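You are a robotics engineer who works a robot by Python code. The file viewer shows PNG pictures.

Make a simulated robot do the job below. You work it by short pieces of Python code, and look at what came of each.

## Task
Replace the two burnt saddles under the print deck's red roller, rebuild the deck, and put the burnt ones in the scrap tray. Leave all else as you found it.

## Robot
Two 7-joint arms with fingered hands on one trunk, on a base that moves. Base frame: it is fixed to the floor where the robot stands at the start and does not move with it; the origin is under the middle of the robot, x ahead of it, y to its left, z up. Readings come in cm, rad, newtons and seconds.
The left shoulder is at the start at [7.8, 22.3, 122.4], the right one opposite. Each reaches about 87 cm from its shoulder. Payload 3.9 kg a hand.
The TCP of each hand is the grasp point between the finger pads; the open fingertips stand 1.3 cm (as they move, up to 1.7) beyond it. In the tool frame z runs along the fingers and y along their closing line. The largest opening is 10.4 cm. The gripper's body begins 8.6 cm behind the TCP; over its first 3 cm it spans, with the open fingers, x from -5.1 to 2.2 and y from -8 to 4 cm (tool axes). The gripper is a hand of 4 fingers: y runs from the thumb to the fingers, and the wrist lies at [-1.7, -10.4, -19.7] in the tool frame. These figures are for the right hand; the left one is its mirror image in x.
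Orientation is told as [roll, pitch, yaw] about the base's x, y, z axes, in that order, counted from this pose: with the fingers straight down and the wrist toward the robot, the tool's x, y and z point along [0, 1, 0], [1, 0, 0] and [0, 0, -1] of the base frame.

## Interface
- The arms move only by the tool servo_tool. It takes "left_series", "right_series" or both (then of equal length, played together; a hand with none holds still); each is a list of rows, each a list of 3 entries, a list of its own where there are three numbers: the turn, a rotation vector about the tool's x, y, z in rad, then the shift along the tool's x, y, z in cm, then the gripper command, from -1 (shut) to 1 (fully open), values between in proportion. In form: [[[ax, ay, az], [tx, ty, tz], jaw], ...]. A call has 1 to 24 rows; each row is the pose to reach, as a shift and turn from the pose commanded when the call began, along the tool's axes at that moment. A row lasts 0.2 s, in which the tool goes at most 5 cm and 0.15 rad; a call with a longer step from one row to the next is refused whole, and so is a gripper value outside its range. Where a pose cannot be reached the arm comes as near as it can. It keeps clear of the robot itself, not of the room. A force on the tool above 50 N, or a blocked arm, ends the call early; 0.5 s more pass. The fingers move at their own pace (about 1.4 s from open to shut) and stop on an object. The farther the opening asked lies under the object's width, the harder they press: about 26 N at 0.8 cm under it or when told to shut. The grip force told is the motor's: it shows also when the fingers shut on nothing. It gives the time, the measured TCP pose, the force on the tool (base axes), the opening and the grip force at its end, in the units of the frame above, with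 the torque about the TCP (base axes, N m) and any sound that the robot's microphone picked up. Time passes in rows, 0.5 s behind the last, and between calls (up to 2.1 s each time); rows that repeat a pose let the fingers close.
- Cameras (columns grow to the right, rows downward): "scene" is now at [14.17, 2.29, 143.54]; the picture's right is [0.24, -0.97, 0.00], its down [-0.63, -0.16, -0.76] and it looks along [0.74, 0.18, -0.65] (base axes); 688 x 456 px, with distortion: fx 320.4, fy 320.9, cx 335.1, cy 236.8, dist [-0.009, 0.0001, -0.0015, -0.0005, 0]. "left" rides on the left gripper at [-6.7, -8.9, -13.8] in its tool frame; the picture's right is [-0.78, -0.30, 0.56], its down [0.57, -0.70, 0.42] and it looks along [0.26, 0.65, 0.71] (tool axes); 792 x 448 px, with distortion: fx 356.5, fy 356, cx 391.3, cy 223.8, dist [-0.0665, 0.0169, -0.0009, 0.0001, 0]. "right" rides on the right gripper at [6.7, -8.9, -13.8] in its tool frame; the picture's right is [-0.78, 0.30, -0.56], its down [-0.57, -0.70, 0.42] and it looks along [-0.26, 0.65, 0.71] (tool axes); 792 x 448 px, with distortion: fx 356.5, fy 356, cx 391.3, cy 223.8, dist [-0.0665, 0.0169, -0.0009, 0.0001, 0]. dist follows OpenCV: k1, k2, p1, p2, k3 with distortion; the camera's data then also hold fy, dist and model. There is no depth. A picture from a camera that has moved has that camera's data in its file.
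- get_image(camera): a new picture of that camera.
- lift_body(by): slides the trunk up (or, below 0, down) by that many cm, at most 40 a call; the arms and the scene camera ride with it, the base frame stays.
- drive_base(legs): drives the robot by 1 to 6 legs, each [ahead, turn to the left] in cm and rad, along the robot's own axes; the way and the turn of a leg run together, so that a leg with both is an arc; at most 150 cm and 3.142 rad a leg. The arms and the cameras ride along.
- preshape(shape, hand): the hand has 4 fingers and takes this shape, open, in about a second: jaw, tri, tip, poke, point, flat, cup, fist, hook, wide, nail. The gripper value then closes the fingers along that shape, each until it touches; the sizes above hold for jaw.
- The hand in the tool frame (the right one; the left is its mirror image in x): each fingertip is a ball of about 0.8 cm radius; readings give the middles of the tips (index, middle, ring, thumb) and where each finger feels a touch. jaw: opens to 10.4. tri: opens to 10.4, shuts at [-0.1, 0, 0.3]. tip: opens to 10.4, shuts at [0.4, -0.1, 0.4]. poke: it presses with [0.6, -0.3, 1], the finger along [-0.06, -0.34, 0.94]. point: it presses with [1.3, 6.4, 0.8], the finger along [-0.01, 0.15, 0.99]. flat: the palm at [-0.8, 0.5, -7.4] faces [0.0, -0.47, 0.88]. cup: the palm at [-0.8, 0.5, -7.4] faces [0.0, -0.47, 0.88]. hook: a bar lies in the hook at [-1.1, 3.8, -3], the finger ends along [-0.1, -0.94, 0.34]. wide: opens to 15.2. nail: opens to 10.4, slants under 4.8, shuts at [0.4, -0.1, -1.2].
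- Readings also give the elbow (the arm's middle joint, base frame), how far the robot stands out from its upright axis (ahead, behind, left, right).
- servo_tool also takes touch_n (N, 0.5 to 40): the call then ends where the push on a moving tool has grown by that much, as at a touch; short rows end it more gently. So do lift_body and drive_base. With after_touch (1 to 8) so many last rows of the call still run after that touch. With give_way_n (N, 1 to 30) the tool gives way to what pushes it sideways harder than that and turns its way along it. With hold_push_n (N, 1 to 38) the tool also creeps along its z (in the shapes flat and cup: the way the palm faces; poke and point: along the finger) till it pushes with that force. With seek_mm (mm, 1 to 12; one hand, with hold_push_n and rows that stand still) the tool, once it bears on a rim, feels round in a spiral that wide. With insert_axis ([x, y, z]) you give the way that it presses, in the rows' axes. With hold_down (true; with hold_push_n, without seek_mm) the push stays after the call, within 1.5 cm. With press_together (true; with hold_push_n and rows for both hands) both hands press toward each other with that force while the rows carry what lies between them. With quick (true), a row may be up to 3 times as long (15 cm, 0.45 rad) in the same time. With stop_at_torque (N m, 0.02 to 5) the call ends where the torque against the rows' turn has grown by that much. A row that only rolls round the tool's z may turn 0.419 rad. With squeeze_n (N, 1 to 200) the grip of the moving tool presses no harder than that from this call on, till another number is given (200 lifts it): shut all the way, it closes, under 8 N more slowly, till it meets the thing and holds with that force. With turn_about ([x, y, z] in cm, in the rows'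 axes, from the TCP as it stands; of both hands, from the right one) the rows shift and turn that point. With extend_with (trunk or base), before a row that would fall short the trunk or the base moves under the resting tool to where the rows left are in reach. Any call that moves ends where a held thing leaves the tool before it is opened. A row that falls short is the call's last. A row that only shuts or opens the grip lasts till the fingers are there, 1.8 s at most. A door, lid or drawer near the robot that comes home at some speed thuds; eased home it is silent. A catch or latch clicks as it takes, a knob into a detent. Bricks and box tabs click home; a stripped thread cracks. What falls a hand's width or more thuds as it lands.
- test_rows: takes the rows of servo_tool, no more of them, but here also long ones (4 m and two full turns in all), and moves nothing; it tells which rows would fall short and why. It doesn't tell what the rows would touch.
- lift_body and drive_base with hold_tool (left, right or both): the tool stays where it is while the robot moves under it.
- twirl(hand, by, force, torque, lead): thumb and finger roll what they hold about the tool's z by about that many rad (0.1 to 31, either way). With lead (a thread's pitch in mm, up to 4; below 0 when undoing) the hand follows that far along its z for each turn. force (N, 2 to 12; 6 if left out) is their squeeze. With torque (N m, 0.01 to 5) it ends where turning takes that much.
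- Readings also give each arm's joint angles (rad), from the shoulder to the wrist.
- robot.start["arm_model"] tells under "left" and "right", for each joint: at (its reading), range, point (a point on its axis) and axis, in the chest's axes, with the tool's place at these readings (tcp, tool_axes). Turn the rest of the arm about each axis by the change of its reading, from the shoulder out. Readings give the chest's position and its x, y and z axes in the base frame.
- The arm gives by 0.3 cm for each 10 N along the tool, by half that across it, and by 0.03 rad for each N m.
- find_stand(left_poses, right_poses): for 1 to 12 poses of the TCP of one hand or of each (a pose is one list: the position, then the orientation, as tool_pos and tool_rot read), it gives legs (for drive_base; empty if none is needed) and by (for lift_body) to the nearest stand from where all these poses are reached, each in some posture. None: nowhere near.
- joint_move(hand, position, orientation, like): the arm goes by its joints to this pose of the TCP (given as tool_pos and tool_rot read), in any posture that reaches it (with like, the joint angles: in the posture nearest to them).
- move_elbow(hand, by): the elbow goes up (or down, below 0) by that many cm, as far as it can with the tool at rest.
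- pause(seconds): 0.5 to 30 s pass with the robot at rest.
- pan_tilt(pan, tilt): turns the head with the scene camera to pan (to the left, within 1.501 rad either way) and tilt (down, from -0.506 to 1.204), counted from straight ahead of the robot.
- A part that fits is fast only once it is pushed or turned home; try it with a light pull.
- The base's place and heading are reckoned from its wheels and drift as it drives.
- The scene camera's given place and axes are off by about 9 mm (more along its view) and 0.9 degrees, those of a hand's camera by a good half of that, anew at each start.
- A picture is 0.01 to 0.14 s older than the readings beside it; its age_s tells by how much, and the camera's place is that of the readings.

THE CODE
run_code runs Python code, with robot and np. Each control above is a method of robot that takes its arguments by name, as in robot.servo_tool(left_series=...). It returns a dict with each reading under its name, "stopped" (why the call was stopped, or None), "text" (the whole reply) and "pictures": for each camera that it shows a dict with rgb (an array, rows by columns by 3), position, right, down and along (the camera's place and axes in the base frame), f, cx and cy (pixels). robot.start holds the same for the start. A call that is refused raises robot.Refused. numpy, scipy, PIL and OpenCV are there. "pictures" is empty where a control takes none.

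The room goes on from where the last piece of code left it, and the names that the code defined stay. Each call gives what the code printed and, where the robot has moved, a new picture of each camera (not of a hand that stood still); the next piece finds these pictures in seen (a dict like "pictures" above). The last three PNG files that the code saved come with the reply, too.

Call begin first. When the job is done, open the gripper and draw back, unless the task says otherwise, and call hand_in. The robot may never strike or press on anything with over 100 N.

Request:
begin()

```text
The code runs in /workdir/runs/start0.
t: 0.0
left_tool_pos: [51.31, 32.2, 118.93]
left_tool_rot: [-0.001, -0.001, 0.001]
left_ft_force: [-0.3, -0.8, 0.8]
left_wrist_torque: [0.0, 0.02, -0.01]
left_grip_width: 10.37
left_grip_force: 0.2
left_shape: jaw
left_fingertips: [[-1.22, 5.83, 0.38], [1.14, 5.98, 0.49], [3.5, 6.01, 0.0], [-0.05, -6.0, 0.08]]
left_joint angles: [0.426, 1.342, 0.108, 2.227, 1.271, -1.634, 0.724]
left_elbow: [16.74, 49.72, 118.36]
right_tool_pos: [45.4, -14.28, 120.09]
right_tool_rot: [-0.002, -0.001, 0.0]
right_ft_force: [0.6, -0.1, 0.1]
right_wrist_torque: [0.0, -0.01, 0.01]
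right_grip_width: 10.35
right_grip_force: 0.1
right_shape: jaw
right_fingertips: [[1.24, 5.82, 0.25], [-1.06, 6.02, 0.39], [-3.54, 5.9, 0.09], [0.02, -6.02, 0.1]]
right_joint angles: [1.159, 1.316, -0.469, 2.131, -1.777, 1.724, -2.157]
right_elbow: [24.86, -45.98, 126.44]
trunk travel left (down, up): [-67.5, 26.5]
robot x, y, heading: [0.09, 0.19, 0.001]
stands out: [59.1, 23.5, 57.4, 53.4]
chest position: [0.1, 0.1, 122.32]
chest axes: [[1.0, 0.0, -0.0002], [0.0, 1.0, 0.0], [0.0002, 0.0, 1.0]]
head pan, tilt: [0.244, 0.709]
at 0 s; pictures: scene, right, left
```

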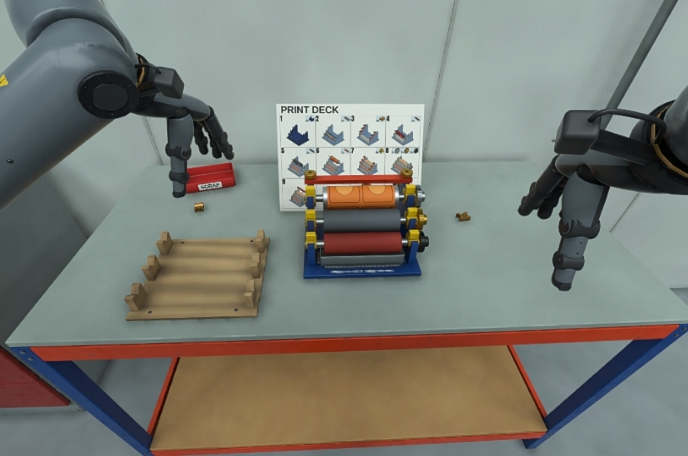

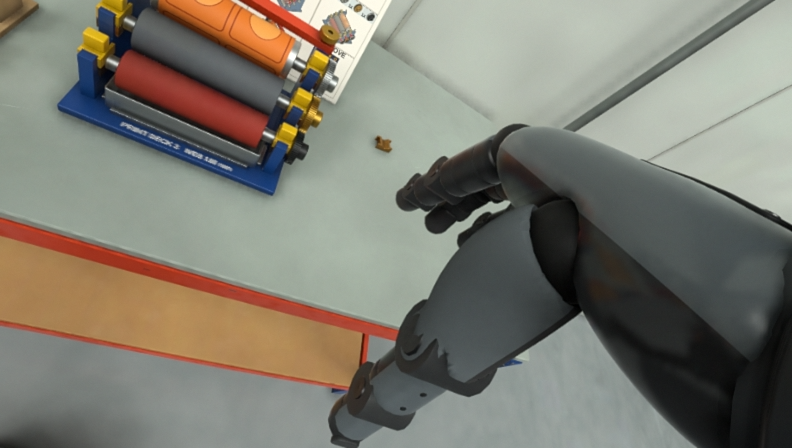

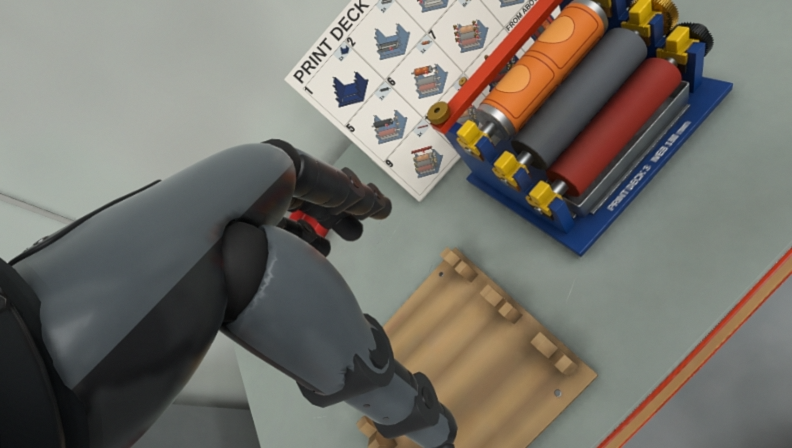

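```python
import numpy as np, cv2
from PIL import Image
print(robot.start.keys())
for k,v in robot.start.items():
    if k not in('pictures','text'): print(k, v)
P=robot.start['pictures']
for c in P:
    print(c,{k:v for k,v in P[c].items() if k!='rgb'})
def crop(p,box,s,name):
    im=Image.fromarray(p['rgb'] if isinstance(p,dict) else p).crop(box)
    im=im.resize((int(im.width*s),int(im.height*s)),Image.LANCZOS); im.save(name)
crop(P['scene'],(260,90,490,290),5,'a.png')
crop(P['left'],(270,0,750,270),3,'b.png')
crop(P['right'],(40,0,420,210),3.5,'c.png')
```

```text
dict_keys(['stopped', 'text', 't', 'left_tool_pos', 'left_tool_rot', 'left_ft_force', 'left_wrist_torque', 'left_grip_width', 'left_grip_force', 'left_shape', 'left_fingertips', 'left_joint angles', 'left_elbow', 'right_tool_pos', 'right_tool_rot', 'right_ft_force', 'right_wrist_torque', 'right_grip_width', 'right_grip_force', 'right_shape', 'right_fingertips', 'right_joint angles', 'right_elbow', 'trunk travel left (down, up)', 'robot x, y, heading', 'stands out', 'chest position', 'chest axes', 'head pan, tilt', 'pictures', 'arm_model'])
stopped None
t 0.0
left_tool_pos [51.31, 32.2, 118.93]
left_tool_rot [-0.001, -0.001, 0.001]
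left_ft_force [-0.3, -0.8, 0.8]
left_wrist_torque [0.0, 0.02, -0.01]
left_grip_width 10.37
left_grip_force 0.2
left_shape jaw
left_fingertips [[-1.22, 5.83, 0.38], [1.14, 5.98, 0.49], [3.5, 6.01, 0.0], [-0.05, -6.0, 0.08]]
left_joint angles [0.426, 1.342, 0.108, 2.227, 1.271, -1.634, 0.724]
left_elbow [16.74, 49.72, 118.36]
right_tool_pos [45.4, -14.28, 120.09]
right_tool_rot [-0.002, -0.001, 0.0]
right_ft_force [0.6, -0.1, 0.1]
right_wrist_torque [0.0, -0.01, 0.01]
right_grip_width 10.35
right_grip_force 0.1
right_shape jaw
right_fingertips [[1.24, 5.82, 0.25], [-1.06, 6.02, 0.39], [-3.54, 5.9, 0.09], [0.02, -6.02, 0.1]]
right_joint angles [1.159, 1.316, -0.469, 2.131, -1.777, 1.724, -2.157]
right_elbow [24.86, -45.98, 126.44]
trunk travel left (down, up) [-67.5, 26.5]
robot x, y, heading [0.09, 0.19, 0.001]
stands out [59.1, 23.5, 57.4, 53.4]
chest position [0.1, 0.1, 122.32]
chest axes [[1.0, 0.0, -0.0002], [0.0, 1.0, 0.0], [0.0002, 0.0, 1.0]]
head pan, tilt [0.244, 0.709]
arm_model {'left': {'at': [0.42603, 1.34303, 0.10769, 2.22617, 1.27043, -1.6331, 0.72414], 'range': [[-1.15192, 2.96706], [-0.40143, 2.56563], [-2.56563, 2.56563], [0.03491, 2.51327], [-2.86234, 2.86234], [-2.00713, 2.00713], [-3.00197, 3.00197]], 'point': [[6.98, 15.35, 0.01], [7.83, 22.25, 0.18], [9.64, 30.58, -1.4], [16.43, 49.75, -3.64], [24.61, 44.64, 2.26], [40.85, 33.94, 16.29], [44.16, 33.95, 11.9]], 'axis': [[0.0, -0.9553, -0.2956], [0.9105, -0.1221, 0.395], [-0.2082, -0.9609, 0.1827], [0.453, -0.2603, -0.8527], [-0.5604, 0.6607, -0.4994], [-0.5283, -0.7495, -0.3988], [-0.6017, -0.0009, 0.7987]], 'slides': [False, False, False, False, False, False, False], 'tcp': [51.29, 32.28, -3.37], 'tool_axes': [[-0.0011, 1.0, 0.0003], [1.0, 0.0011, -0.0002], [-0.0002, 0.0003, -1.0]]}, 'right': {'at': [1.1582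, 1.31528, -0.46967, 2.13087, -1.77605, 1.72369, -2.1567], 'range': [[-1.15192, 2.96706], [-0.40143, 2.56563], [-2.56563, 2.56563], [0.03491, 2.51327], [-2.86234, 2.86234], [-2.00713, 2.00713], [-3.00197, 3.00197]], 'point': [[6.98, -15.36, 0.01], [8.86, -21.95, 1.18], [13.05, -29.53, 1.61], [24.94, -45.96, 4.28], [31.05, -38.52, 10.21], [34.94, -16.03, 17.56], [38.25, -16.03, 13.17]], 'axis': [[0.0, -0.9554, 0.2955], [-0.4009, -0.2707, -0.8752], [0.4831, -0.8742, 0.0491], [-0.5127, -0.237, 0.8252], [0.3447, 0.8235, 0.4506], [-0.6654, 0.5529, -0.5016], [0.602, 0.0, -0.7985]], 'slides': [False, False, False, False, False, False, False], 'tcp': [45.39, -14.35, -2.09], 'tool_axes': [[0.0, 1.0, 0.0], [1.0, 0.0, 0.0002], [0.0002, 0.0, -1.0]]}}
scene {'position': array([ 14.17,   2.29, 143.54]), 'right': array([ 0.2422, -0.9702,  0.    ]), 'down': array([-0.6313, -0.1576, -0.7594]), 'along': array([ 0.7368,  0.1839, -0.6507]), 'f': 320.4, 'cx': 335.1, 'cy': 236.8, 'fy': 320.9, 'dist': array([-0.009 ,  0.0001, -0.0015, -0.0005,  0.    ]), 'model': 'radial', 'age_s': 0.054}
right {'position': array([ 36.62,  -7.62, 133.82]), 'right': array([ 0.2962, -0.7753,  0.5578]), 'down': array([-0.701 , -0.5732, -0.4243]), 'along': array([ 0.6486, -0.2654, -0.7133]), 'f': 356.5, 'cx': 391.3, 'cy': 223.8, 'fy': 356.0, 'dist': array([-0.0665,  0.0169, -0.0009,  0.0001,  0.    ]), 'model': 'radial', 'age_s': 0.031}
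left {'position': array([ 42.48,  25.67, 132.61]), 'right': array([-0.2951, -0.7763, -0.557 ]), 'down': array([-0.7034,  0.571 , -0.4233]), 'along': array([ 0.6467,  0.2669, -0.7146]), 'f': 356.5, 'cx': 391.3, 'cy': 223.8, 'fy': 356.0, 'dist': array([-0.0665,  0.0169, -0.0009,  0.0001,  0.    ]), 'model': 'radial', 'age_s': 0.038}
at 0 s; pictures: a.png, b.png, c.png
```

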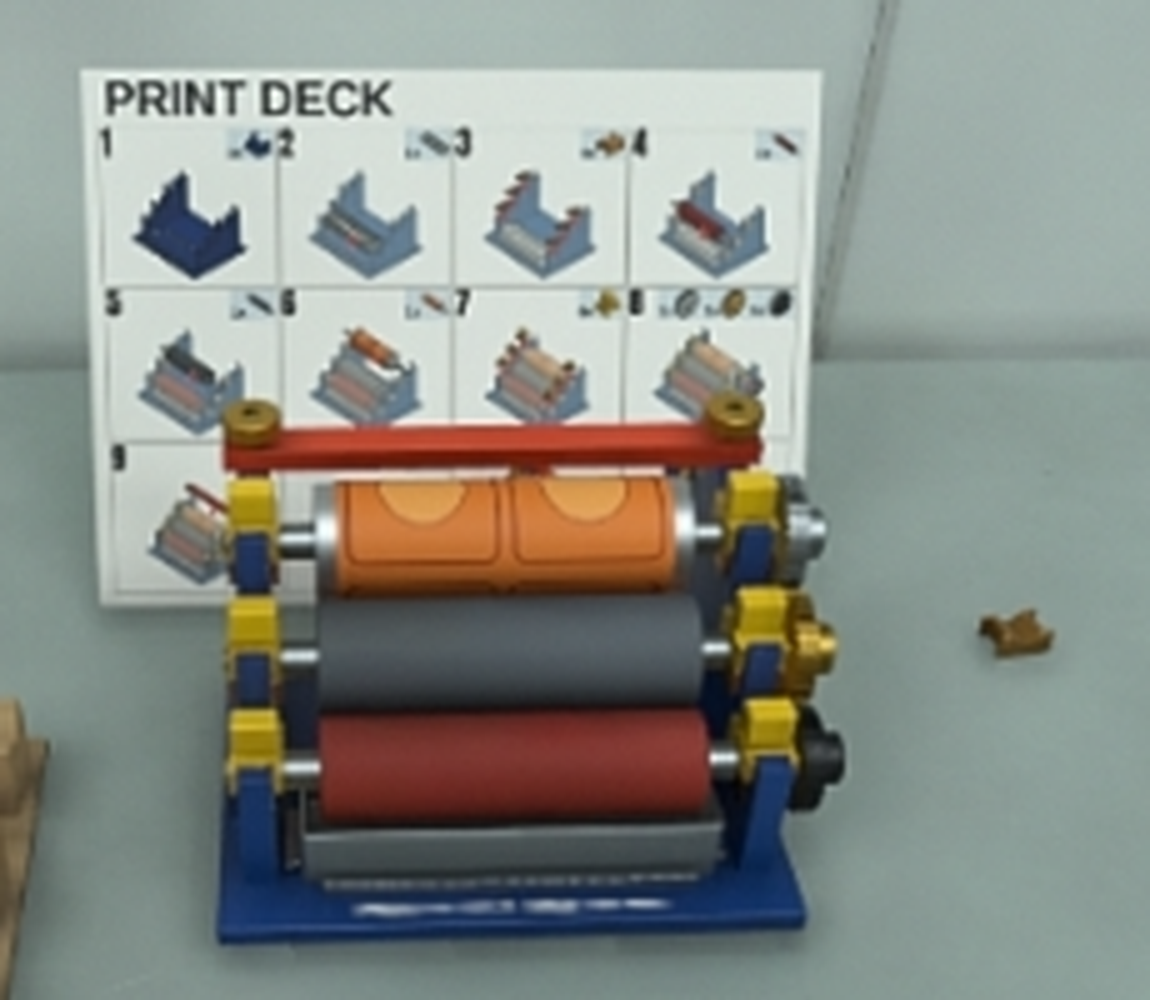

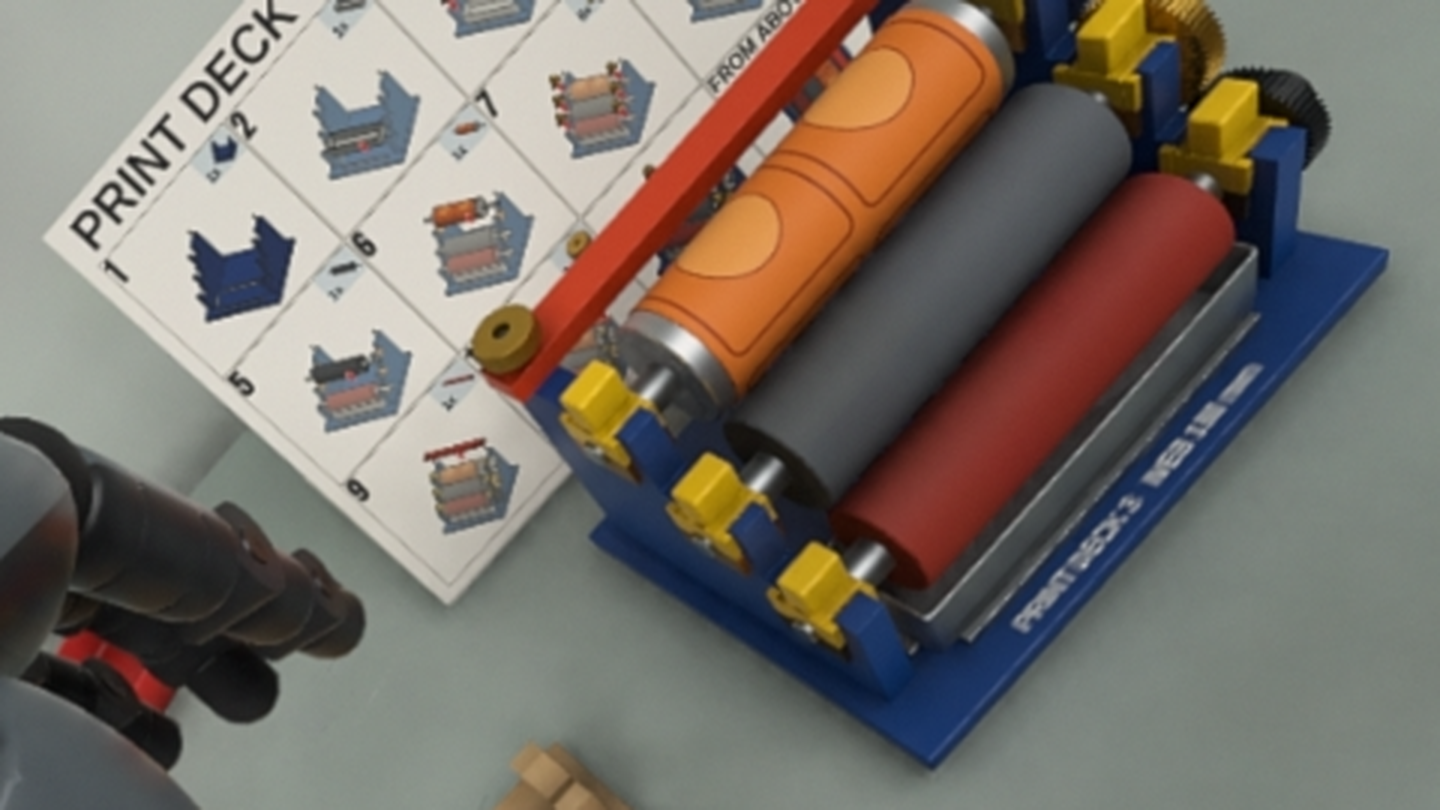

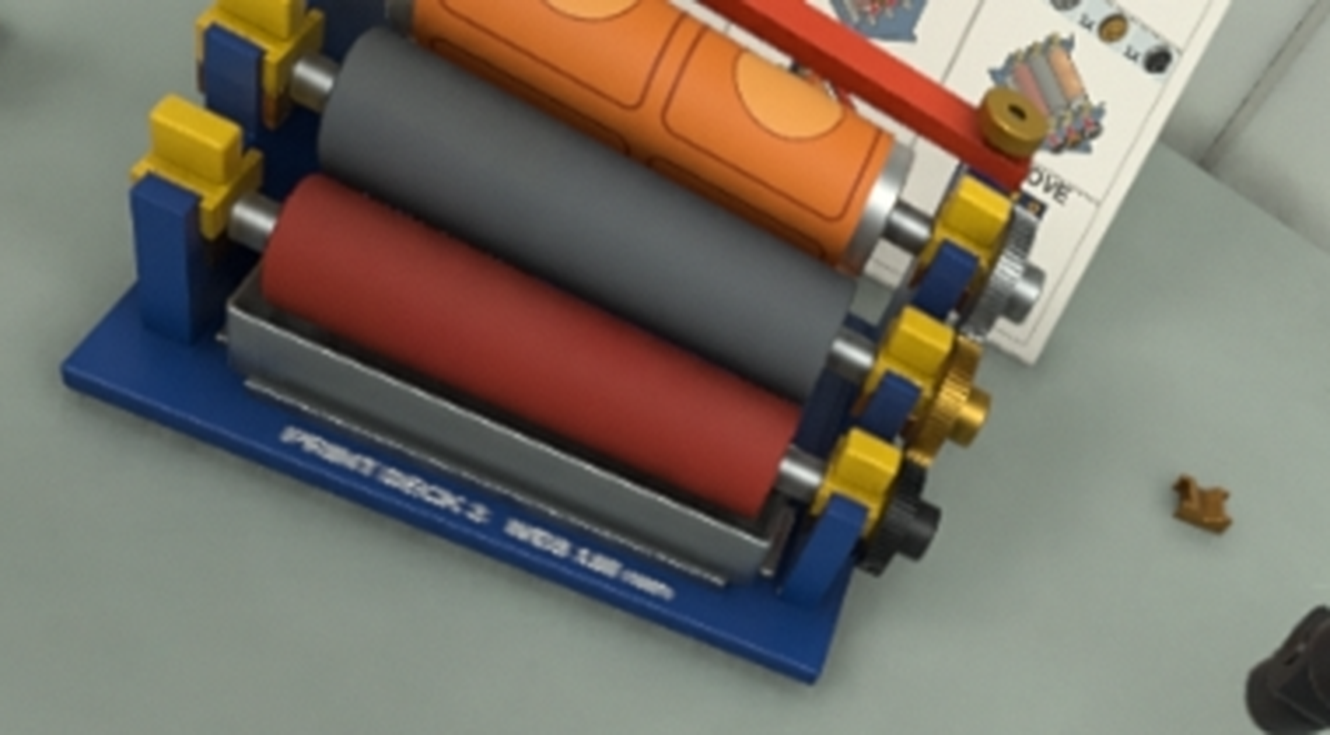

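```python
from scipy.spatial.transform import Rotation as Rot
from scipy.optimize import least_squares
np.set_printoptions(precision=2,suppress=True,linewidth=160)
R0=np.array([[0,1,0],[1,0,0],[0,0,-1.]]).T
def rpy2R(r): return Rot.from_euler('xyz',r).as_matrix()@R0
def R2rpy(R): return Rot.from_matrix(R@R0.T).as_euler('xyz')
def K(p): return np.array([[p['f'],0,p['cx']],[0,p.get('fy',p['f']),p['cy']],[0,0,1.]])
def camR(p):
    M=np.array([p['right'],p['down'],p['along']],float); U,_,V=np.linalg.svd(M); return U@V
def ray(p,uv):
    n=cv2.undistortPointsIter(np.array([[uv]],float),K(p),np.array(p['dist'],float),None,None,(3,50,1e-9))[0,0]
    d=camR(p).T@np.array([n[0],n[1],1]); return np.array(p['position'],float),d/np.linalg.norm(d)
def proj(p,X):
    X=np.atleast_2d(np.array(X,float)); Xc=(X-np.array(p['position']))@camR(p).T
    uv,_=cv2.projectPoints(Xc,np.zeros(3),np.zeros(3),K(p),np.array(p['dist'],float)); return uv[:,0]
def tri(obs):
    A=np.zeros((3,3));b=np.zeros(3)
    for p,uv in obs:
        o,d=ray(p,uv);M=np.eye(3)-np.outer(d,d);A+=M;b+=M@o
    X=np.linalg.solve(A,b)
    return X,[float(np.round(np.linalg.norm(proj(p,X)[0]-uv),1)) for p,uv in obs]
def onz(p,uv,z):
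    o,d=ray(p,uv);return o+d*(z-o[2])/d[2]
S,L,Rr=P['scene'],P['left'],P['right']
a=lambda x,y:(260+x/5-.4,90+y/5-.4); b=lambda x,y:(270+x/3-.33,y/3-.33); c=lambda x,y:(40+x/3.5-.36,y/3.5-.36)
print('FL',tri([(S,a(220,942)),(L,b(932,770)),(Rr,c(63,382))]))
print('FR',tri([(S,a(805,925)),(L,b(1386,268)),(Rr,c(815,685))]))
print('nutL',tri([(S,a(251,413)),(L,b(502,331))]))
print('nutR',tri([(S,a(735,407)),(Rr,c(1017,110))]))
print('capL1',tri([(S,a(253,718)),(L,b(803,570)),(Rr,c(197,120))]))
print('capR1',tri([(S,a(770,707)),(L,b(1224,103)),(Rr,c(870,447))]))
print('capL2',tri([(S,a(253,606)),(L,b(698,480))]))
print('capR2',tri([(S,a(762,596)),(Rr,c(925,325))]))
print('capL3',tri([(S,a(253,485)),(L,b(588,385))]))
print('capR3',tri([(S,a(752,478)),(Rr,c(982,192))]))
print('saddleR',tri([(S,a(1017,633)),(Rr,c(1202,503))]))
print('boardBL',tri([(S,a(100,606)),(L,b(447,604))]))
print('boardTL',tri([(S,a(81,70)),(L,b(43,238))]))
print('boardBR',onz(Rr,c(1032,364),85))
```

```text
FL (array([60.92, 21.34, 87.68]), [1.6, 3.9, 4.1])
FR (array([68.8 , -5.06, 87.41]), [1.8, 4.6, 2.9])
nutL (array([ 78.37,  24.76, 105.2 ]), [2.0, 4.0])
nutR (array([ 88.6 ,   2.24, 103.43]), [0.3, 0.5])
capL1 (array([66.84, 21.15, 96.41]), [1.8, 4.7, 3.9])
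capR1 (array([73.24, -1.63, 96.57]), [1.5, 4.7, 2.5])
capL2 (array([ 69.85,  22.27, 100.48]), [1.7, 3.4])
capR2 (array([78.9 , -0.46, 98.92]), [0.5, 0.8])
capL3 (array([ 73.99,  23.4 , 104.06]), [2.1, 4.4])
capR3 (array([ 83.34,   0.9 , 102.6 ]), [0.3, 0.6])
saddleR (array([ 98.41, -16.55,  85.36]), [0.6, 0.8])
boardBL (array([81.83, 35.55, 89.9 ]), [0.7, 1.2])
boardTL (array([ 97.92,  40.07, 113.38]), [2.6, 4.7])
boardBR [98.86 -3.6  85.  ]
at 0 s; pictures: none, as the robot has not moved
```

```python
for n,uv in dict(tFL=(6,344),tFR=(686,322),tBL=(140,166),tBR=(553,160),rackFL=(126,320),rackFR=(256,316),rackBR=(270,240),sadL=(199,209),sadR=(463,218),trayFL=(186,194),trayFR=(236,187),FL=(304,278.4),FR=(421,275),boardBL=(280,211)).items():
    print(n,onz(S,uv,86),onz(S,uv,85))
print(onz(Rr,(0,212),86),onz(Rr,(395,327),86),onz(L,(600,443),86),onz(L,(790,249),86))
crop(S,(110,150,290,330),5,'a.png')
```

```text
tFL [31.35 74.31 86.  ] [31.65 75.56 85.  ]
tFR [ 70.24 -60.63  86.  ] [ 71.21 -61.72  85.  ]
tBL [100.89  98.84  86.  ] [102.39 100.51  85.  ]
tBR [143.53 -51.92  86.  ] [145.77 -52.86  85.  ]
rackFL [42.17 55.06 86.  ] [42.66 55.97 85.  ]
rackFR [49.9  28.69 86.  ] [50.52 29.15 85.  ]
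rackBR [73.71 35.46 86.  ] [74.75 36.04 85.  ]
sadL [81.87 62.28 86.  ] [83.05 63.33 85.  ]
sadR [ 96.79 -16.21  86.  ] [ 98.22 -16.53  85.  ]
trayFL [88.31 71.07 86.  ] [89.59 72.26 85.  ]
trayFR [96.2  57.19 86.  ] [97.62 58.14 85.  ]
FL [62.66 22.08 86.  ] [63.5  22.42 85.  ]
FR [70.56 -5.12 86.  ] [71.54 -5.25 85.  ]
boardBL [86.95 37.75 86.  ] [88.22 38.37 85.  ]
[48.19 15.72 86.  ] [ 62.35 -32.97  86.  ] [42.94 31.28 86.  ] [50.47  5.4  86.  ]
at 0 s; pictures: a.png
```

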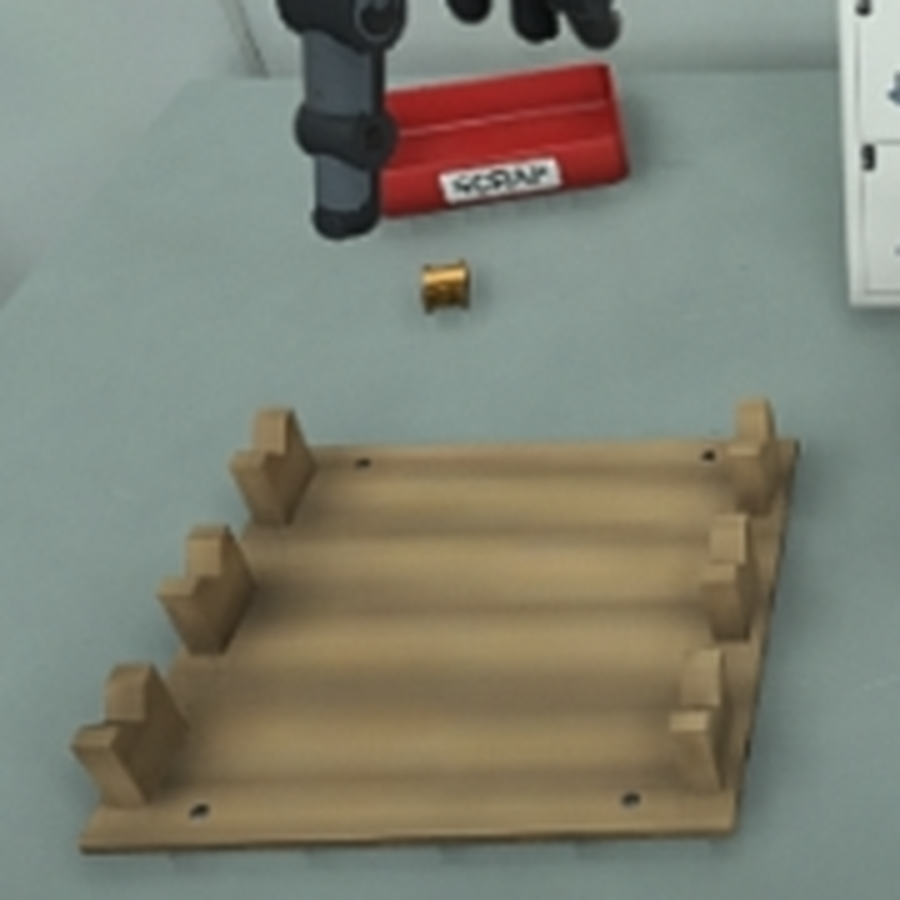

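```python
r=robot.drive_base(legs=[[0,0.28]])
print(r['text'])
r=robot.pan_tilt(pan=0,tilt=1.2)
print(r['text'][-300:])
```

```text
t: 1.8
left_tool_pos: [40.54, 44.93, 118.91]
left_tool_rot: [0.0, 0.001, 0.276]
left_ft_force: [-0.1, -0.2, 0.2]
left_wrist_torque: [0.04, -0.01, -0.02]
left_grip_width: 10.37
left_grip_force: 0.0
left_shape: jaw
left_fingertips: [[-1.22, 5.83, 0.38], [1.14, 5.98, 0.49], [3.5, 6.01, 0.0], [-0.05, -6.0, 0.08]]
left_joint angles: [0.426, 1.342, 0.106, 2.227, 1.271, -1.634, 0.724]
left_elbow: [2.35, 52.3, 118.85]
right_tool_pos: [47.56, -1.38, 120.08]
right_tool_rot: [0.0, 0.0, 0.276]
right_ft_force: [-0.5, 0.5, 0.7]
right_wrist_torque: [-0.01, -0.01, 0.02]
right_grip_width: 10.35
right_grip_force: 0.0
right_shape: jaw
right_fingertips: [[1.24, 5.82, 0.25], [-1.06, 6.02, 0.39], [-3.5, 5.95, 0.02], [0.02, -6.02, 0.1]]
right_joint angles: [1.159, 1.316, -0.469, 2.131, -1.775, 1.724, -2.157]
right_elbow: [36.71, -37.26, 126.56]
trunk travel left (down, up): [-67.5, 26.5]
robot x, y, heading: [0.37, 0.08, 0.274]
stands out: [59.1, 24.3, 57.5, 53.3]
chest position: [0.07, 0.14, 122.32]
chest axes: [[0.9624, 0.2716, 0.0], [-0.2716, 0.9624, -0.0005], [-0.0001, 0.0005, 1.0]]
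head pan, tilt: [0.244, 0.709]
ow: [36.89, -37.69, 126.65]
trunk travel left (down, up): [-67.5, 26.5]
robot x, y, heading: [0.37, 0.08, 0.274]
stands out: [59.1, 24.3, 57.4, 53.4]
chest position: [0.1, 0.1, 122.32]
chest axes: [[0.9622, 0.2725, -0.0002], [-0.2725, 0.9622, 0.0], [0.0002, 0.0001, 1.0]]
head pan, tilt: [0.0, 1.201]
at 3 s; pictures: scene, right, left
```

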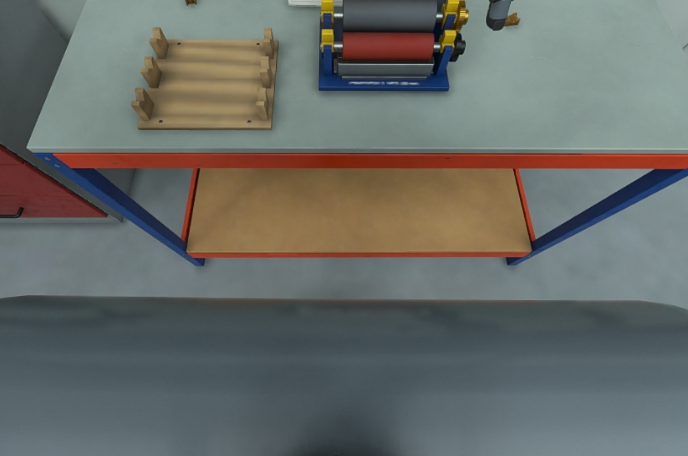

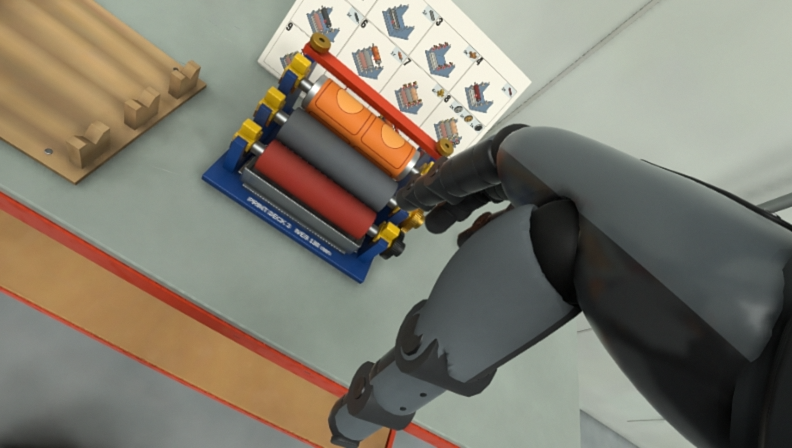

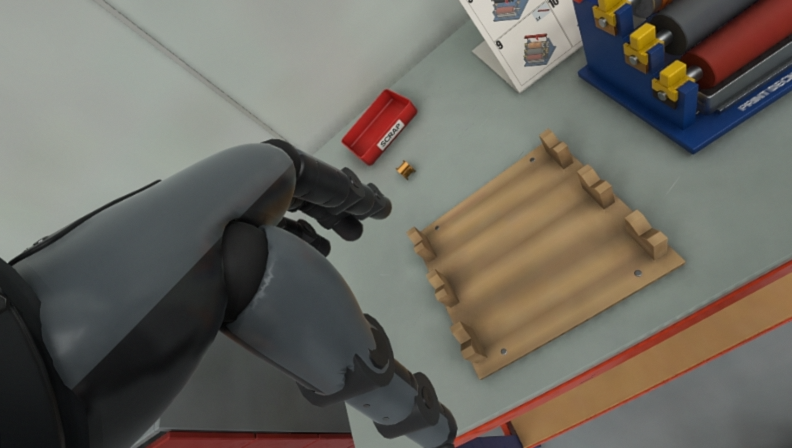

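```python
TH=0.28
RT=Rot.from_euler('z',TH).as_matrix()
def T2B(p): return np.array(p,float)@RT.T
def B2T(p): return np.array(p,float)@RT
def Rt(roll=0,pitch=0,yaw=0): return rpy2R([roll,pitch,yaw])   # orientation in the table frame
def pose6(p,R): return [float(x) for x in list(T2B(p))+list(R2rpy(RT@R))]
LOG=[]
for c_ in seen: LOG.append((c_,seen[c_],r))
for lp,rp in [([pose6((108,36,95),Rt(0,-0.4)),pose6((96,37,87),Rt()),pose6((60,27,92),Rt()),pose6((72,0,95),Rt())],[pose6((88.5,-42,87),Rt()),pose6((72,-22,95),Rt()),pose6((87,-22,112),Rt())]),
              ([pose6((108,36,92),Rt()),pose6((96,37,87),Rt()),pose6((60,27,92),Rt()),pose6((72,0,95),Rt()),pose6((87,0,112),Rt())],[pose6((88.5,-42,87),Rt()),pose6((72,-22,95),Rt()),pose6((87,-22,112),Rt())])]:
    try:
        x=robot.find_stand(left_poses=lp,right_poses=rp); print({k:v for k,v in x.items() if k!='pictures'})
    except Exception as e: print(e)
```

```text
{'stopped': None, 'text': 'legs: None\nby: None', 'legs': None, 'by': None}
{'stopped': None, 'text': 'legs: None\nby: None', 'legs': None, 'by': None}
at 3 s; pictures: scene
```

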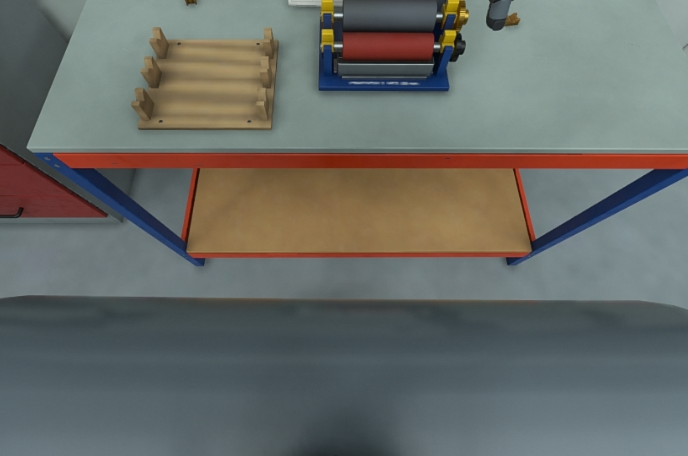

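```python
def fs(lp=None,rp=None):
    kw={}
    if lp: kw['left_poses']=lp
    if rp: kw['right_poses']=rp
    try: return robot.find_stand(**kw)['text'].replace('\n',' ')
    except Exception as e: return str(e)
import time
t0=time.time()
print('tray',fs([pose6((108,36,92),Rt())]))
print('tray tilt',fs([pose6((108,36,92),Rt(0,-0.5))]))
print('sadL',fs([pose6((96,37,87),Rt())]))
print('sadR',fs(None,[pose6((88.5,-42,87),Rt())]))
print('deck',fs([pose6((72,0,95),Rt()),pose6((87,0,112),Rt()),pose6((60,27,92),Rt())],[pose6((72,-22,95),Rt()),pose6((87,-22,112),Rt())]))
print(time.time()-t0)
```

```text
tray legs: [[0.0, 1.03], [43.73, 0.0], [0.0, -2.601]] by: -10.0
tray tilt legs: [[0.0, 1.107], [33.54, 0.0], [0.0, -2.154]] by: -10.0
sadL legs: [[0.0, 0.983], [27.04, 0.0], [0.0, -1.506]] by: -10.0
sadR legs: [[0.0, -0.321], [23.72, 0.0], [0.0, 0.321]] by: 0.0
deck legs: [[22.5, 0.0]] by: 0.0
4.166309118270874
at 3 s; pictures: scene
```

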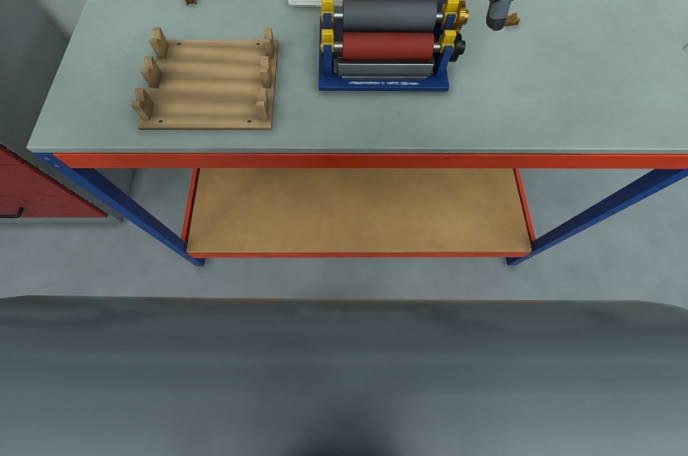

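```python
r=robot.drive_base(legs=[[22,0.0]])
print(r['text'])
r=robot.pan_tilt(pan=0,tilt=0.75)
print(r['text'][-300:])
```

```text
t: 5.4
left_tool_pos: [61.71, 50.97, 118.84]
left_tool_rot: [-0.001, 0.0, 0.274]
left_ft_force: [-0.5, -0.2, -0.3]
left_wrist_torque: [-0.01, -0.01, 0.01]
left_grip_width: 10.37
left_grip_force: 0.2
left_shape: jaw
left_fingertips: [[-1.22, 5.83, 0.38], [1.14, 5.98, 0.49], [3.5, 6.01, 0.0], [-0.05, -6.0, 0.08]]
left_joint angles: [0.426, 1.342, 0.106, 2.227, 1.271, -1.634, 0.724]
left_elbow: [23.47, 58.38, 118.49]
right_tool_pos: [68.73, 4.56, 120.18]
right_tool_rot: [0.0, -0.001, 0.274]
right_ft_force: [-0.1, -0.5, -0.2]
right_wrist_torque: [0.0, 0.01, -0.01]
right_grip_width: 10.37
right_grip_force: 0.2
right_shape: jaw
right_fingertips: [[1.24, 5.82, 0.25], [-1.06, 6.02, 0.39], [-3.5, 5.95, 0.02], [0.02, -6.02, 0.1]]
right_joint angles: [1.159, 1.316, -0.469, 2.131, -1.775, 1.724, -2.157]
right_elbow: [57.57, -31.69, 126.38]
trunk travel left (down, up): [-67.5, 26.5]
robot x, y, heading: [21.12, 6.14, 0.278]
stands out: [59.0, 23.6, 57.4, 53.4]
chest position: [21.13, 5.97, 122.27]
chest axes: [[0.9627, 0.2704, 0.0007], [-0.2704, 0.9627, 0.0], [-0.0007, -0.0002, 1.0]]
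head pan, tilt: [0.0, 1.201]
: [57.57, -31.69, 126.38]
trunk travel left (down, up): [-67.5, 26.5]
robot x, y, heading: [21.11, 6.14, 0.278]
stands out: [59.1, 23.6, 57.4, 53.4]
chest position: [21.15, 6.14, 122.3]
chest axes: [[0.9627, 0.2704, -0.0001], [-0.2704, 0.9627, 0.0], [0.0001, 0.0001, 1.0]]
head pan, tilt: [0.0, 0.75]
at 7 s; pictures: scene, right, left
```

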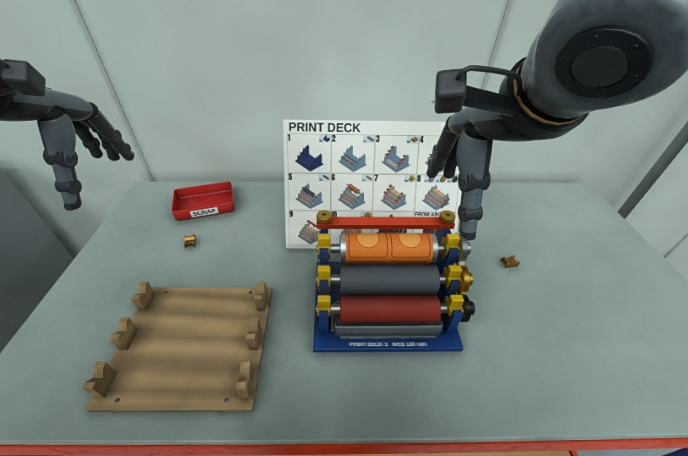

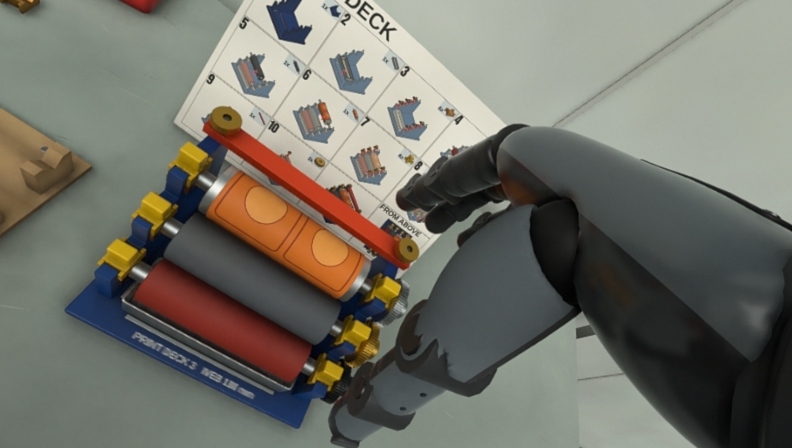

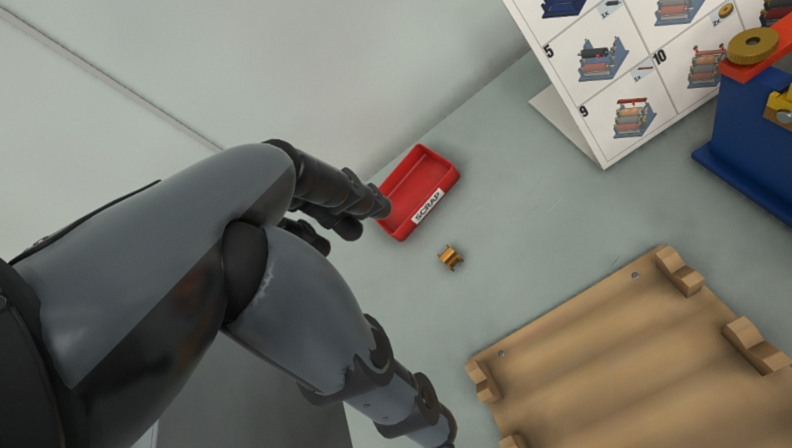

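```python
ST=r
AM=robot.start['arm_model']
def fk_chest(h,q,full=False):
    m=AM[h]; R=np.eye(3); t=np.zeros(3); pts=[]; axs=[]
    for i in range(7):
        ax=np.array(m['axis'][i]);ax=ax/np.linalg.norm(ax);p=np.array(m['point'][i])
        pts.append(R@p+t); axs.append(R@ax)
        Ri=Rot.from_rotvec(ax*(q[i]-m['at'][i])).as_matrix()
        t=R@(p-Ri@p)+t; R=R@Ri
    U,_,V=np.linalg.svd(np.array(m['tool_axes']).T)
    P_=R@np.array(m['tcp'])+t; R_=R@(U@V)
    return (P_,R_,np.array(pts),np.array(axs)) if full else (P_,R_)
def chestT(dz=0):
    C=np.array(ST['chest axes']).T; U,_,V=np.linalg.svd(C); C=U@V
    return B2T(ST['chest position'])+[0,0,dz], RT.T@C
def fk(h,q,dz=0):
    c,C=chestT(dz); P_,R_,pts,_=fk_chest(h,q,True); return c+C@P_,C@R_,c+pts@C.T
def ik(h,p,R,q0=None,dz=0,margin=0.05,it=80):
    c,C=chestT(dz); pc=C.T@(np.array(p,float)-c); Rc=C.T@R
    rg=np.array(AM[h]['range']); lo=rg[:,0]+margin; hi=rg[:,1]-margin
    q=np.clip(np.array(ST[h+'_joint angles'] if q0 is None else q0,float),lo,hi)
    for k in range(it):
        P_,R_,pts,axs=fk_chest(h,q,True)
        e=np.r_[(pc-P_)/30,Rot.from_matrix(Rc@R_.T).as_rotvec()]
        if np.linalg.norm(e)<1e-4: break
        J=np.vstack([np.cross(axs,P_-pts).T/30,axs.T])
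        act=np.ones(7)
        for _ in range(3):
            Ja=J*act; dq=Ja.T@np.linalg.solve(Ja@Ja.T+1e-3*np.eye(6),e)
            bad=((q<=lo)&(dq<0))|((q>=hi)&(dq>0))
            if not bad.any(): break
            act[bad]=0
        n=np.abs(dq).max()
        q=np.clip(q+dq*min(1,0.3/max(n,1e-9)),lo,hi)
    return q,float(np.linalg.norm(e[:3])*30),float(np.linalg.norm(e[3:]))
def cur(h,st=None):
    st=st or ST
    return B2T(st[h+'_tool_pos']),RT.T@rpy2R(st[h+'_tool_rot'])
def info(h,st=None):
    st=st or ST
    p,R=cur(h,st)
    touch={k:v for k,v in st.items() if ('touch' in k or 'sound' in k or 'mean' in k or 'heard' in k) and not k.startswith('left' if h=='right' else 'right')}
    print(f"[{h} t={st['t']}] p={p} rpy={np.round(R2rpy(R),3).tolist()} F={B2T(st[h+'_ft_force']).round(1)} M={B2T(st[h+'_wrist_torque']).round(2)} w={st[h+'_grip_width']} gf={st[h+'_grip_force']} stop={st['stopped']}",touch or '')
KNOWN=set(r.keys())
def upd(r_):
    global ST
    ST=r_
    ex=[l for l in r_['text'].split('\n') if l.split(':')[0] not in KNOWN]
    if ex: print('   >>',' | '.join(ex))
    return r_
JAW={'left':1.0,'right':1.0}
def mkrows(h,wps,jaw=None,v=4.0,w=0.12,hold=0,base=None):
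    p0,Ra=base or cur(h); rows=[]; pp,Rp=p0,Ra
    j=JAW[h] if jaw is None else jaw
    for p,R in wps:
        p=np.array(p,float); R=Rp if R is None else R
        rv=Rot.from_matrix(Rp.T@R).as_rotvec()
        n=max(1,int(np.ceil(max(np.linalg.norm(p-pp)/v,np.linalg.norm(rv)/w)-1e-6)))
        for i in range(1,n+1):
            s=i/n; pi=pp+(p-pp)*s; Ri=Rp@Rot.from_rotvec(rv*s).as_matrix()
            rows.append((pi,Ri))
        pp,Rp=p,R
    rows+= [rows[-1]]*hold
    return rows,j
def rel(base,rows,j):
    p0,Ra=base
    return [[Rot.from_matrix(Ra.T@Ri).as_rotvec().tolist(),(Ra.T@(pi-p0)).tolist(),float(j)] for pi,Ri in rows]
def path(h,wps,jaw=None,v=4.0,w=0.12,hold=0,quiet=False,**kw):
    rows,j=mkrows(h,wps,jaw,v,w,hold); JAW[h]=j
    nch=int(np.ceil(len(rows)/24)); sz=int(np.ceil(len(rows)/nch))
    for k in range(0,len(rows),sz):
        r_=upd(robot.servo_tool(**{h+'_series':rel(cur(h),rows[k:k+sz],j)},**kw))
        if r_['stopped']: break
    if not quiet: info(h)
    return r_
def mv(h,p,R=None,**kw): return path(h,[(p,R)],**kw)
def test(h,wps,v=4.5,w=0.14):
    rows=[];Rp=cur(h)[1]
    for p,R in wps:
        Rp=Rp if R is None else R; rows.append((np.array(p,float),Rp))
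    print(robot.test_rows(**{h+'_series':rel(cur(h),rows,JAW[h])})['text'])
CAM={'left':dict(p=np.array([-6.7,-8.9,-13.8]),M=np.array([[-0.78,-0.30,0.56],[0.57,-0.70,0.42],[0.26,0.65,0.71]])),
     'right':dict(p=np.array([6.7,-8.9,-13.8]),M=np.array([[-0.78,0.30,-0.56],[-0.57,-0.70,0.42],[-0.26,0.65,0.71]]))}
for h in CAM:
    p,R=cur(h,robot.start); pc=robot.start['pictures'][h]
    CAM[h]['M']=camR(pc)@RT@R; CAM[h]['p']=R.T@(B2T(pc['position'])-p)
    print(h,CAM[h]); print(fk(h,ST[h+'_joint angles'])[0],cur(h)[0])
    pc=seen[h];p,R=cur(h);print(camR(pc)@RT@R,R.T@(B2T(pc['position'])-p))
print(chestT())
PICS={}
def toT(pc):
    d=dict(pc)
    for k in('position','right','down','along'): d[k]=B2T(pc[k])
    return d
def snap(cam,name=None):
    r_=robot.get_image(camera=cam); d=toT(r_['pictures'][cam]); d['cam']=cam
    if name: PICS[name]=d
    return d
x=robot.get_image(camera='right'); print(x.keys(), x['text'])
s0=snap('scene','s0'); r0=snap('right','r0'); l0=snap('left','l0')
```

```text
left {'p': array([ -6.53,  -8.82, -13.68]), 'M': array([[-0.78, -0.3 ,  0.56],
       [ 0.57, -0.7 ,  0.42],
       [ 0.27,  0.65,  0.71]])}
[ 73.48  31.97 118.83] [ 73.52  31.9  118.81]
[[-0.77 -0.3   0.56]
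 [ 0.57 -0.7   0.42]
 [ 0.26  0.65  0.71]] [ -6.69  -8.7  -13.82]
right {'p': array([  6.63,  -8.77, -13.75]), 'M': array([[-0.78,  0.3 , -0.56],
       [-0.57, -0.7 ,  0.42],
       [-0.26,  0.65,  0.71]])}
[ 67.3  -14.58 120.26] [ 67.34 -14.62 120.05]
[[-0.78  0.3  -0.56]
 [-0.57 -0.7   0.42]
 [-0.27  0.65  0.71]] [  6.88  -8.77 -13.85]
(array([ 22.02,   0.06, 122.3 ]), array([[ 1.  ,  0.01,  0.  ],
       [-0.01,  1.  ,  0.  ],
       [-0.  , -0.  ,  1.  ]]))
dict_keys(['stopped', 'text', 'taken', 'pictures']) taken
at 7 s; pictures: none, as the robot has not moved
```

```python
def lookpose(h,cp,tg,uv=(300,200),Rref=None,spin=0):
    Rref=Rt() if Rref is None else Rref
    dc=np.array([(uv[0]-391.3)/356.5,(uv[1]-223.8)/356,1]);dc/=np.linalg.norm(dc)
    dt=CAM[h]['M'].T@dc
    d=np.array(tg,float)-cp; d/=np.linalg.norm(d)
    a_=Rref@dt; ax=np.cross(a_,d); an=np.arctan2(np.linalg.norm(ax),a_@d)
    R=Rot.from_rotvec(d*spin).as_matrix()@Rot.from_rotvec(ax/np.linalg.norm(ax)*an).as_matrix()@Rref
    return np.array(cp,float)-R@CAM[h]['p'],R
for cp,tg,uv in [((76,-12,125),(99,-9,99),(270,220)),((80,-16,120),(99,-15,99),(270,220))]:
  for spin in (-0.5,0,0.5):
    p,R=lookpose('right',cp,tg,uv,spin=spin); q,e1,e2=ik('right',p,R)
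    print(p,R2rpy(R),q,round(e1,2),round(e2,3))
print(tri([(s0,(283.5,120.5)),(l0,(0,0))]) if 0 else '')
print('BL',tri([(s0,(286,249)),(l0,(605,169)),(r0,(174,122))]))
print('nutL',tri([(s0,(324,214.5)),(l0,(751,41)),(r0,(224,117))]))
print('sadL',tri([(s0,(190,241)),(l0,(451,258)),(r0,(20,2))]))
```

```text
[ 89.61 -16.39 114.74] [-0.27 -0.13  0.46] [ 1.37  1.15 -1.01  1.52 -1.89  1.07 -2.95] 0.0 0.0
[ 87.26 -17.31 112.55] [ 0.07 -0.17  0.04] [ 1.03  1.11 -0.62  1.66 -2.11  1.23 -2.48] 0.0 0.0
[ 84.79 -16.58 110.45] [ 0.38 -0.07 -0.38] [ 0.92  1.15 -0.58  1.81 -2.17  1.27 -1.9 ] 0.0 0.0
[ 93.58 -21.22 110.09] [-0.31 -0.13  0.44] [ 1.83  1.16 -1.84  1.38 -1.57  0.65 -2.95] 0.19 0.011
[ 91.23 -22.15 107.92] [ 0.02 -0.18  0.01] [ 0.97  1.09 -0.64  1.52 -2.16  1.1  -2.59] 0.0 0.0
[ 88.8  -21.43 105.75] [ 0.35 -0.1  -0.41] [ 0.85  1.13 -0.6   1.66 -2.23  1.14 -2.  ] 0.0 0.0

BL (array([91.21, 11.38, 87.82]), [0.8, 3.3, 2.9])
nutL (array([ 83.58,   1.89, 104.44]), [1.9, 5.4, 0.5])
sadL (array([92.97, 34.97, 88.36]), [2.5, 3.0, 5.0])
at 7 s; pictures: none, as the robot has not moved
```

```python
p,R=lookpose('right',(76,-13,128),(98,-9,99),(260,220))
print(p,R2rpy(R))
mv('right',p,R)
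r1=snap('right','r1')
def upright(p,name,box=None,s=2.5,up=(0,0,1),tg=None,fov=None,size=(1400,1000)):
    # re-render as an upright pinhole camera looking at tg
    o=np.array(p['position']); z=np.array(tg,float)-o; z/=np.linalg.norm(z)
    x=np.cross(z,up); x/=np.linalg.norm(x); y=np.cross(z,x)
    f=p['f']*s; W,H=size
    Kn=np.array([[f,0,W/2],[0,f,H/2],[0,0,1]]); Rn=np.array([x,y,z])
    m1,m2=cv2.initUndistortRectifyMap(K(p),np.array(p['dist'],float),Rn@camR(p).T,Kn,(W,H),cv2.CV_32FC1)
    im=cv2.remap(p['rgb'],m1,m2,cv2.INTER_CUBIC)
    if name: Image.fromarray(im).save(name)
    return dict(rgb=im,position=o,right=x,down=y,along=z,f=f,fy=f,cx=W/2,cy=H/2,dist=np.zeros(5))
_=upright(r1,'a.png',tg=(98,-9,99),s=3.2)
```

```text
[ 86.49 -18.26 114.87] [ 0.07 -0.11  0.04]
   >> right joints allow a turn about the tool's z of: [2.443, -0.349]
[right t=8.5] p=[ 86.35 -18.06 114.86] rpy=[0.066, -0.109, 0.034] F=[-0.8  0.2 -0.1] M=[-0.01  0.    0.01] w=10.37 gf=0.1 stop=None
at 9 s; pictures: scene, right, a.png
```

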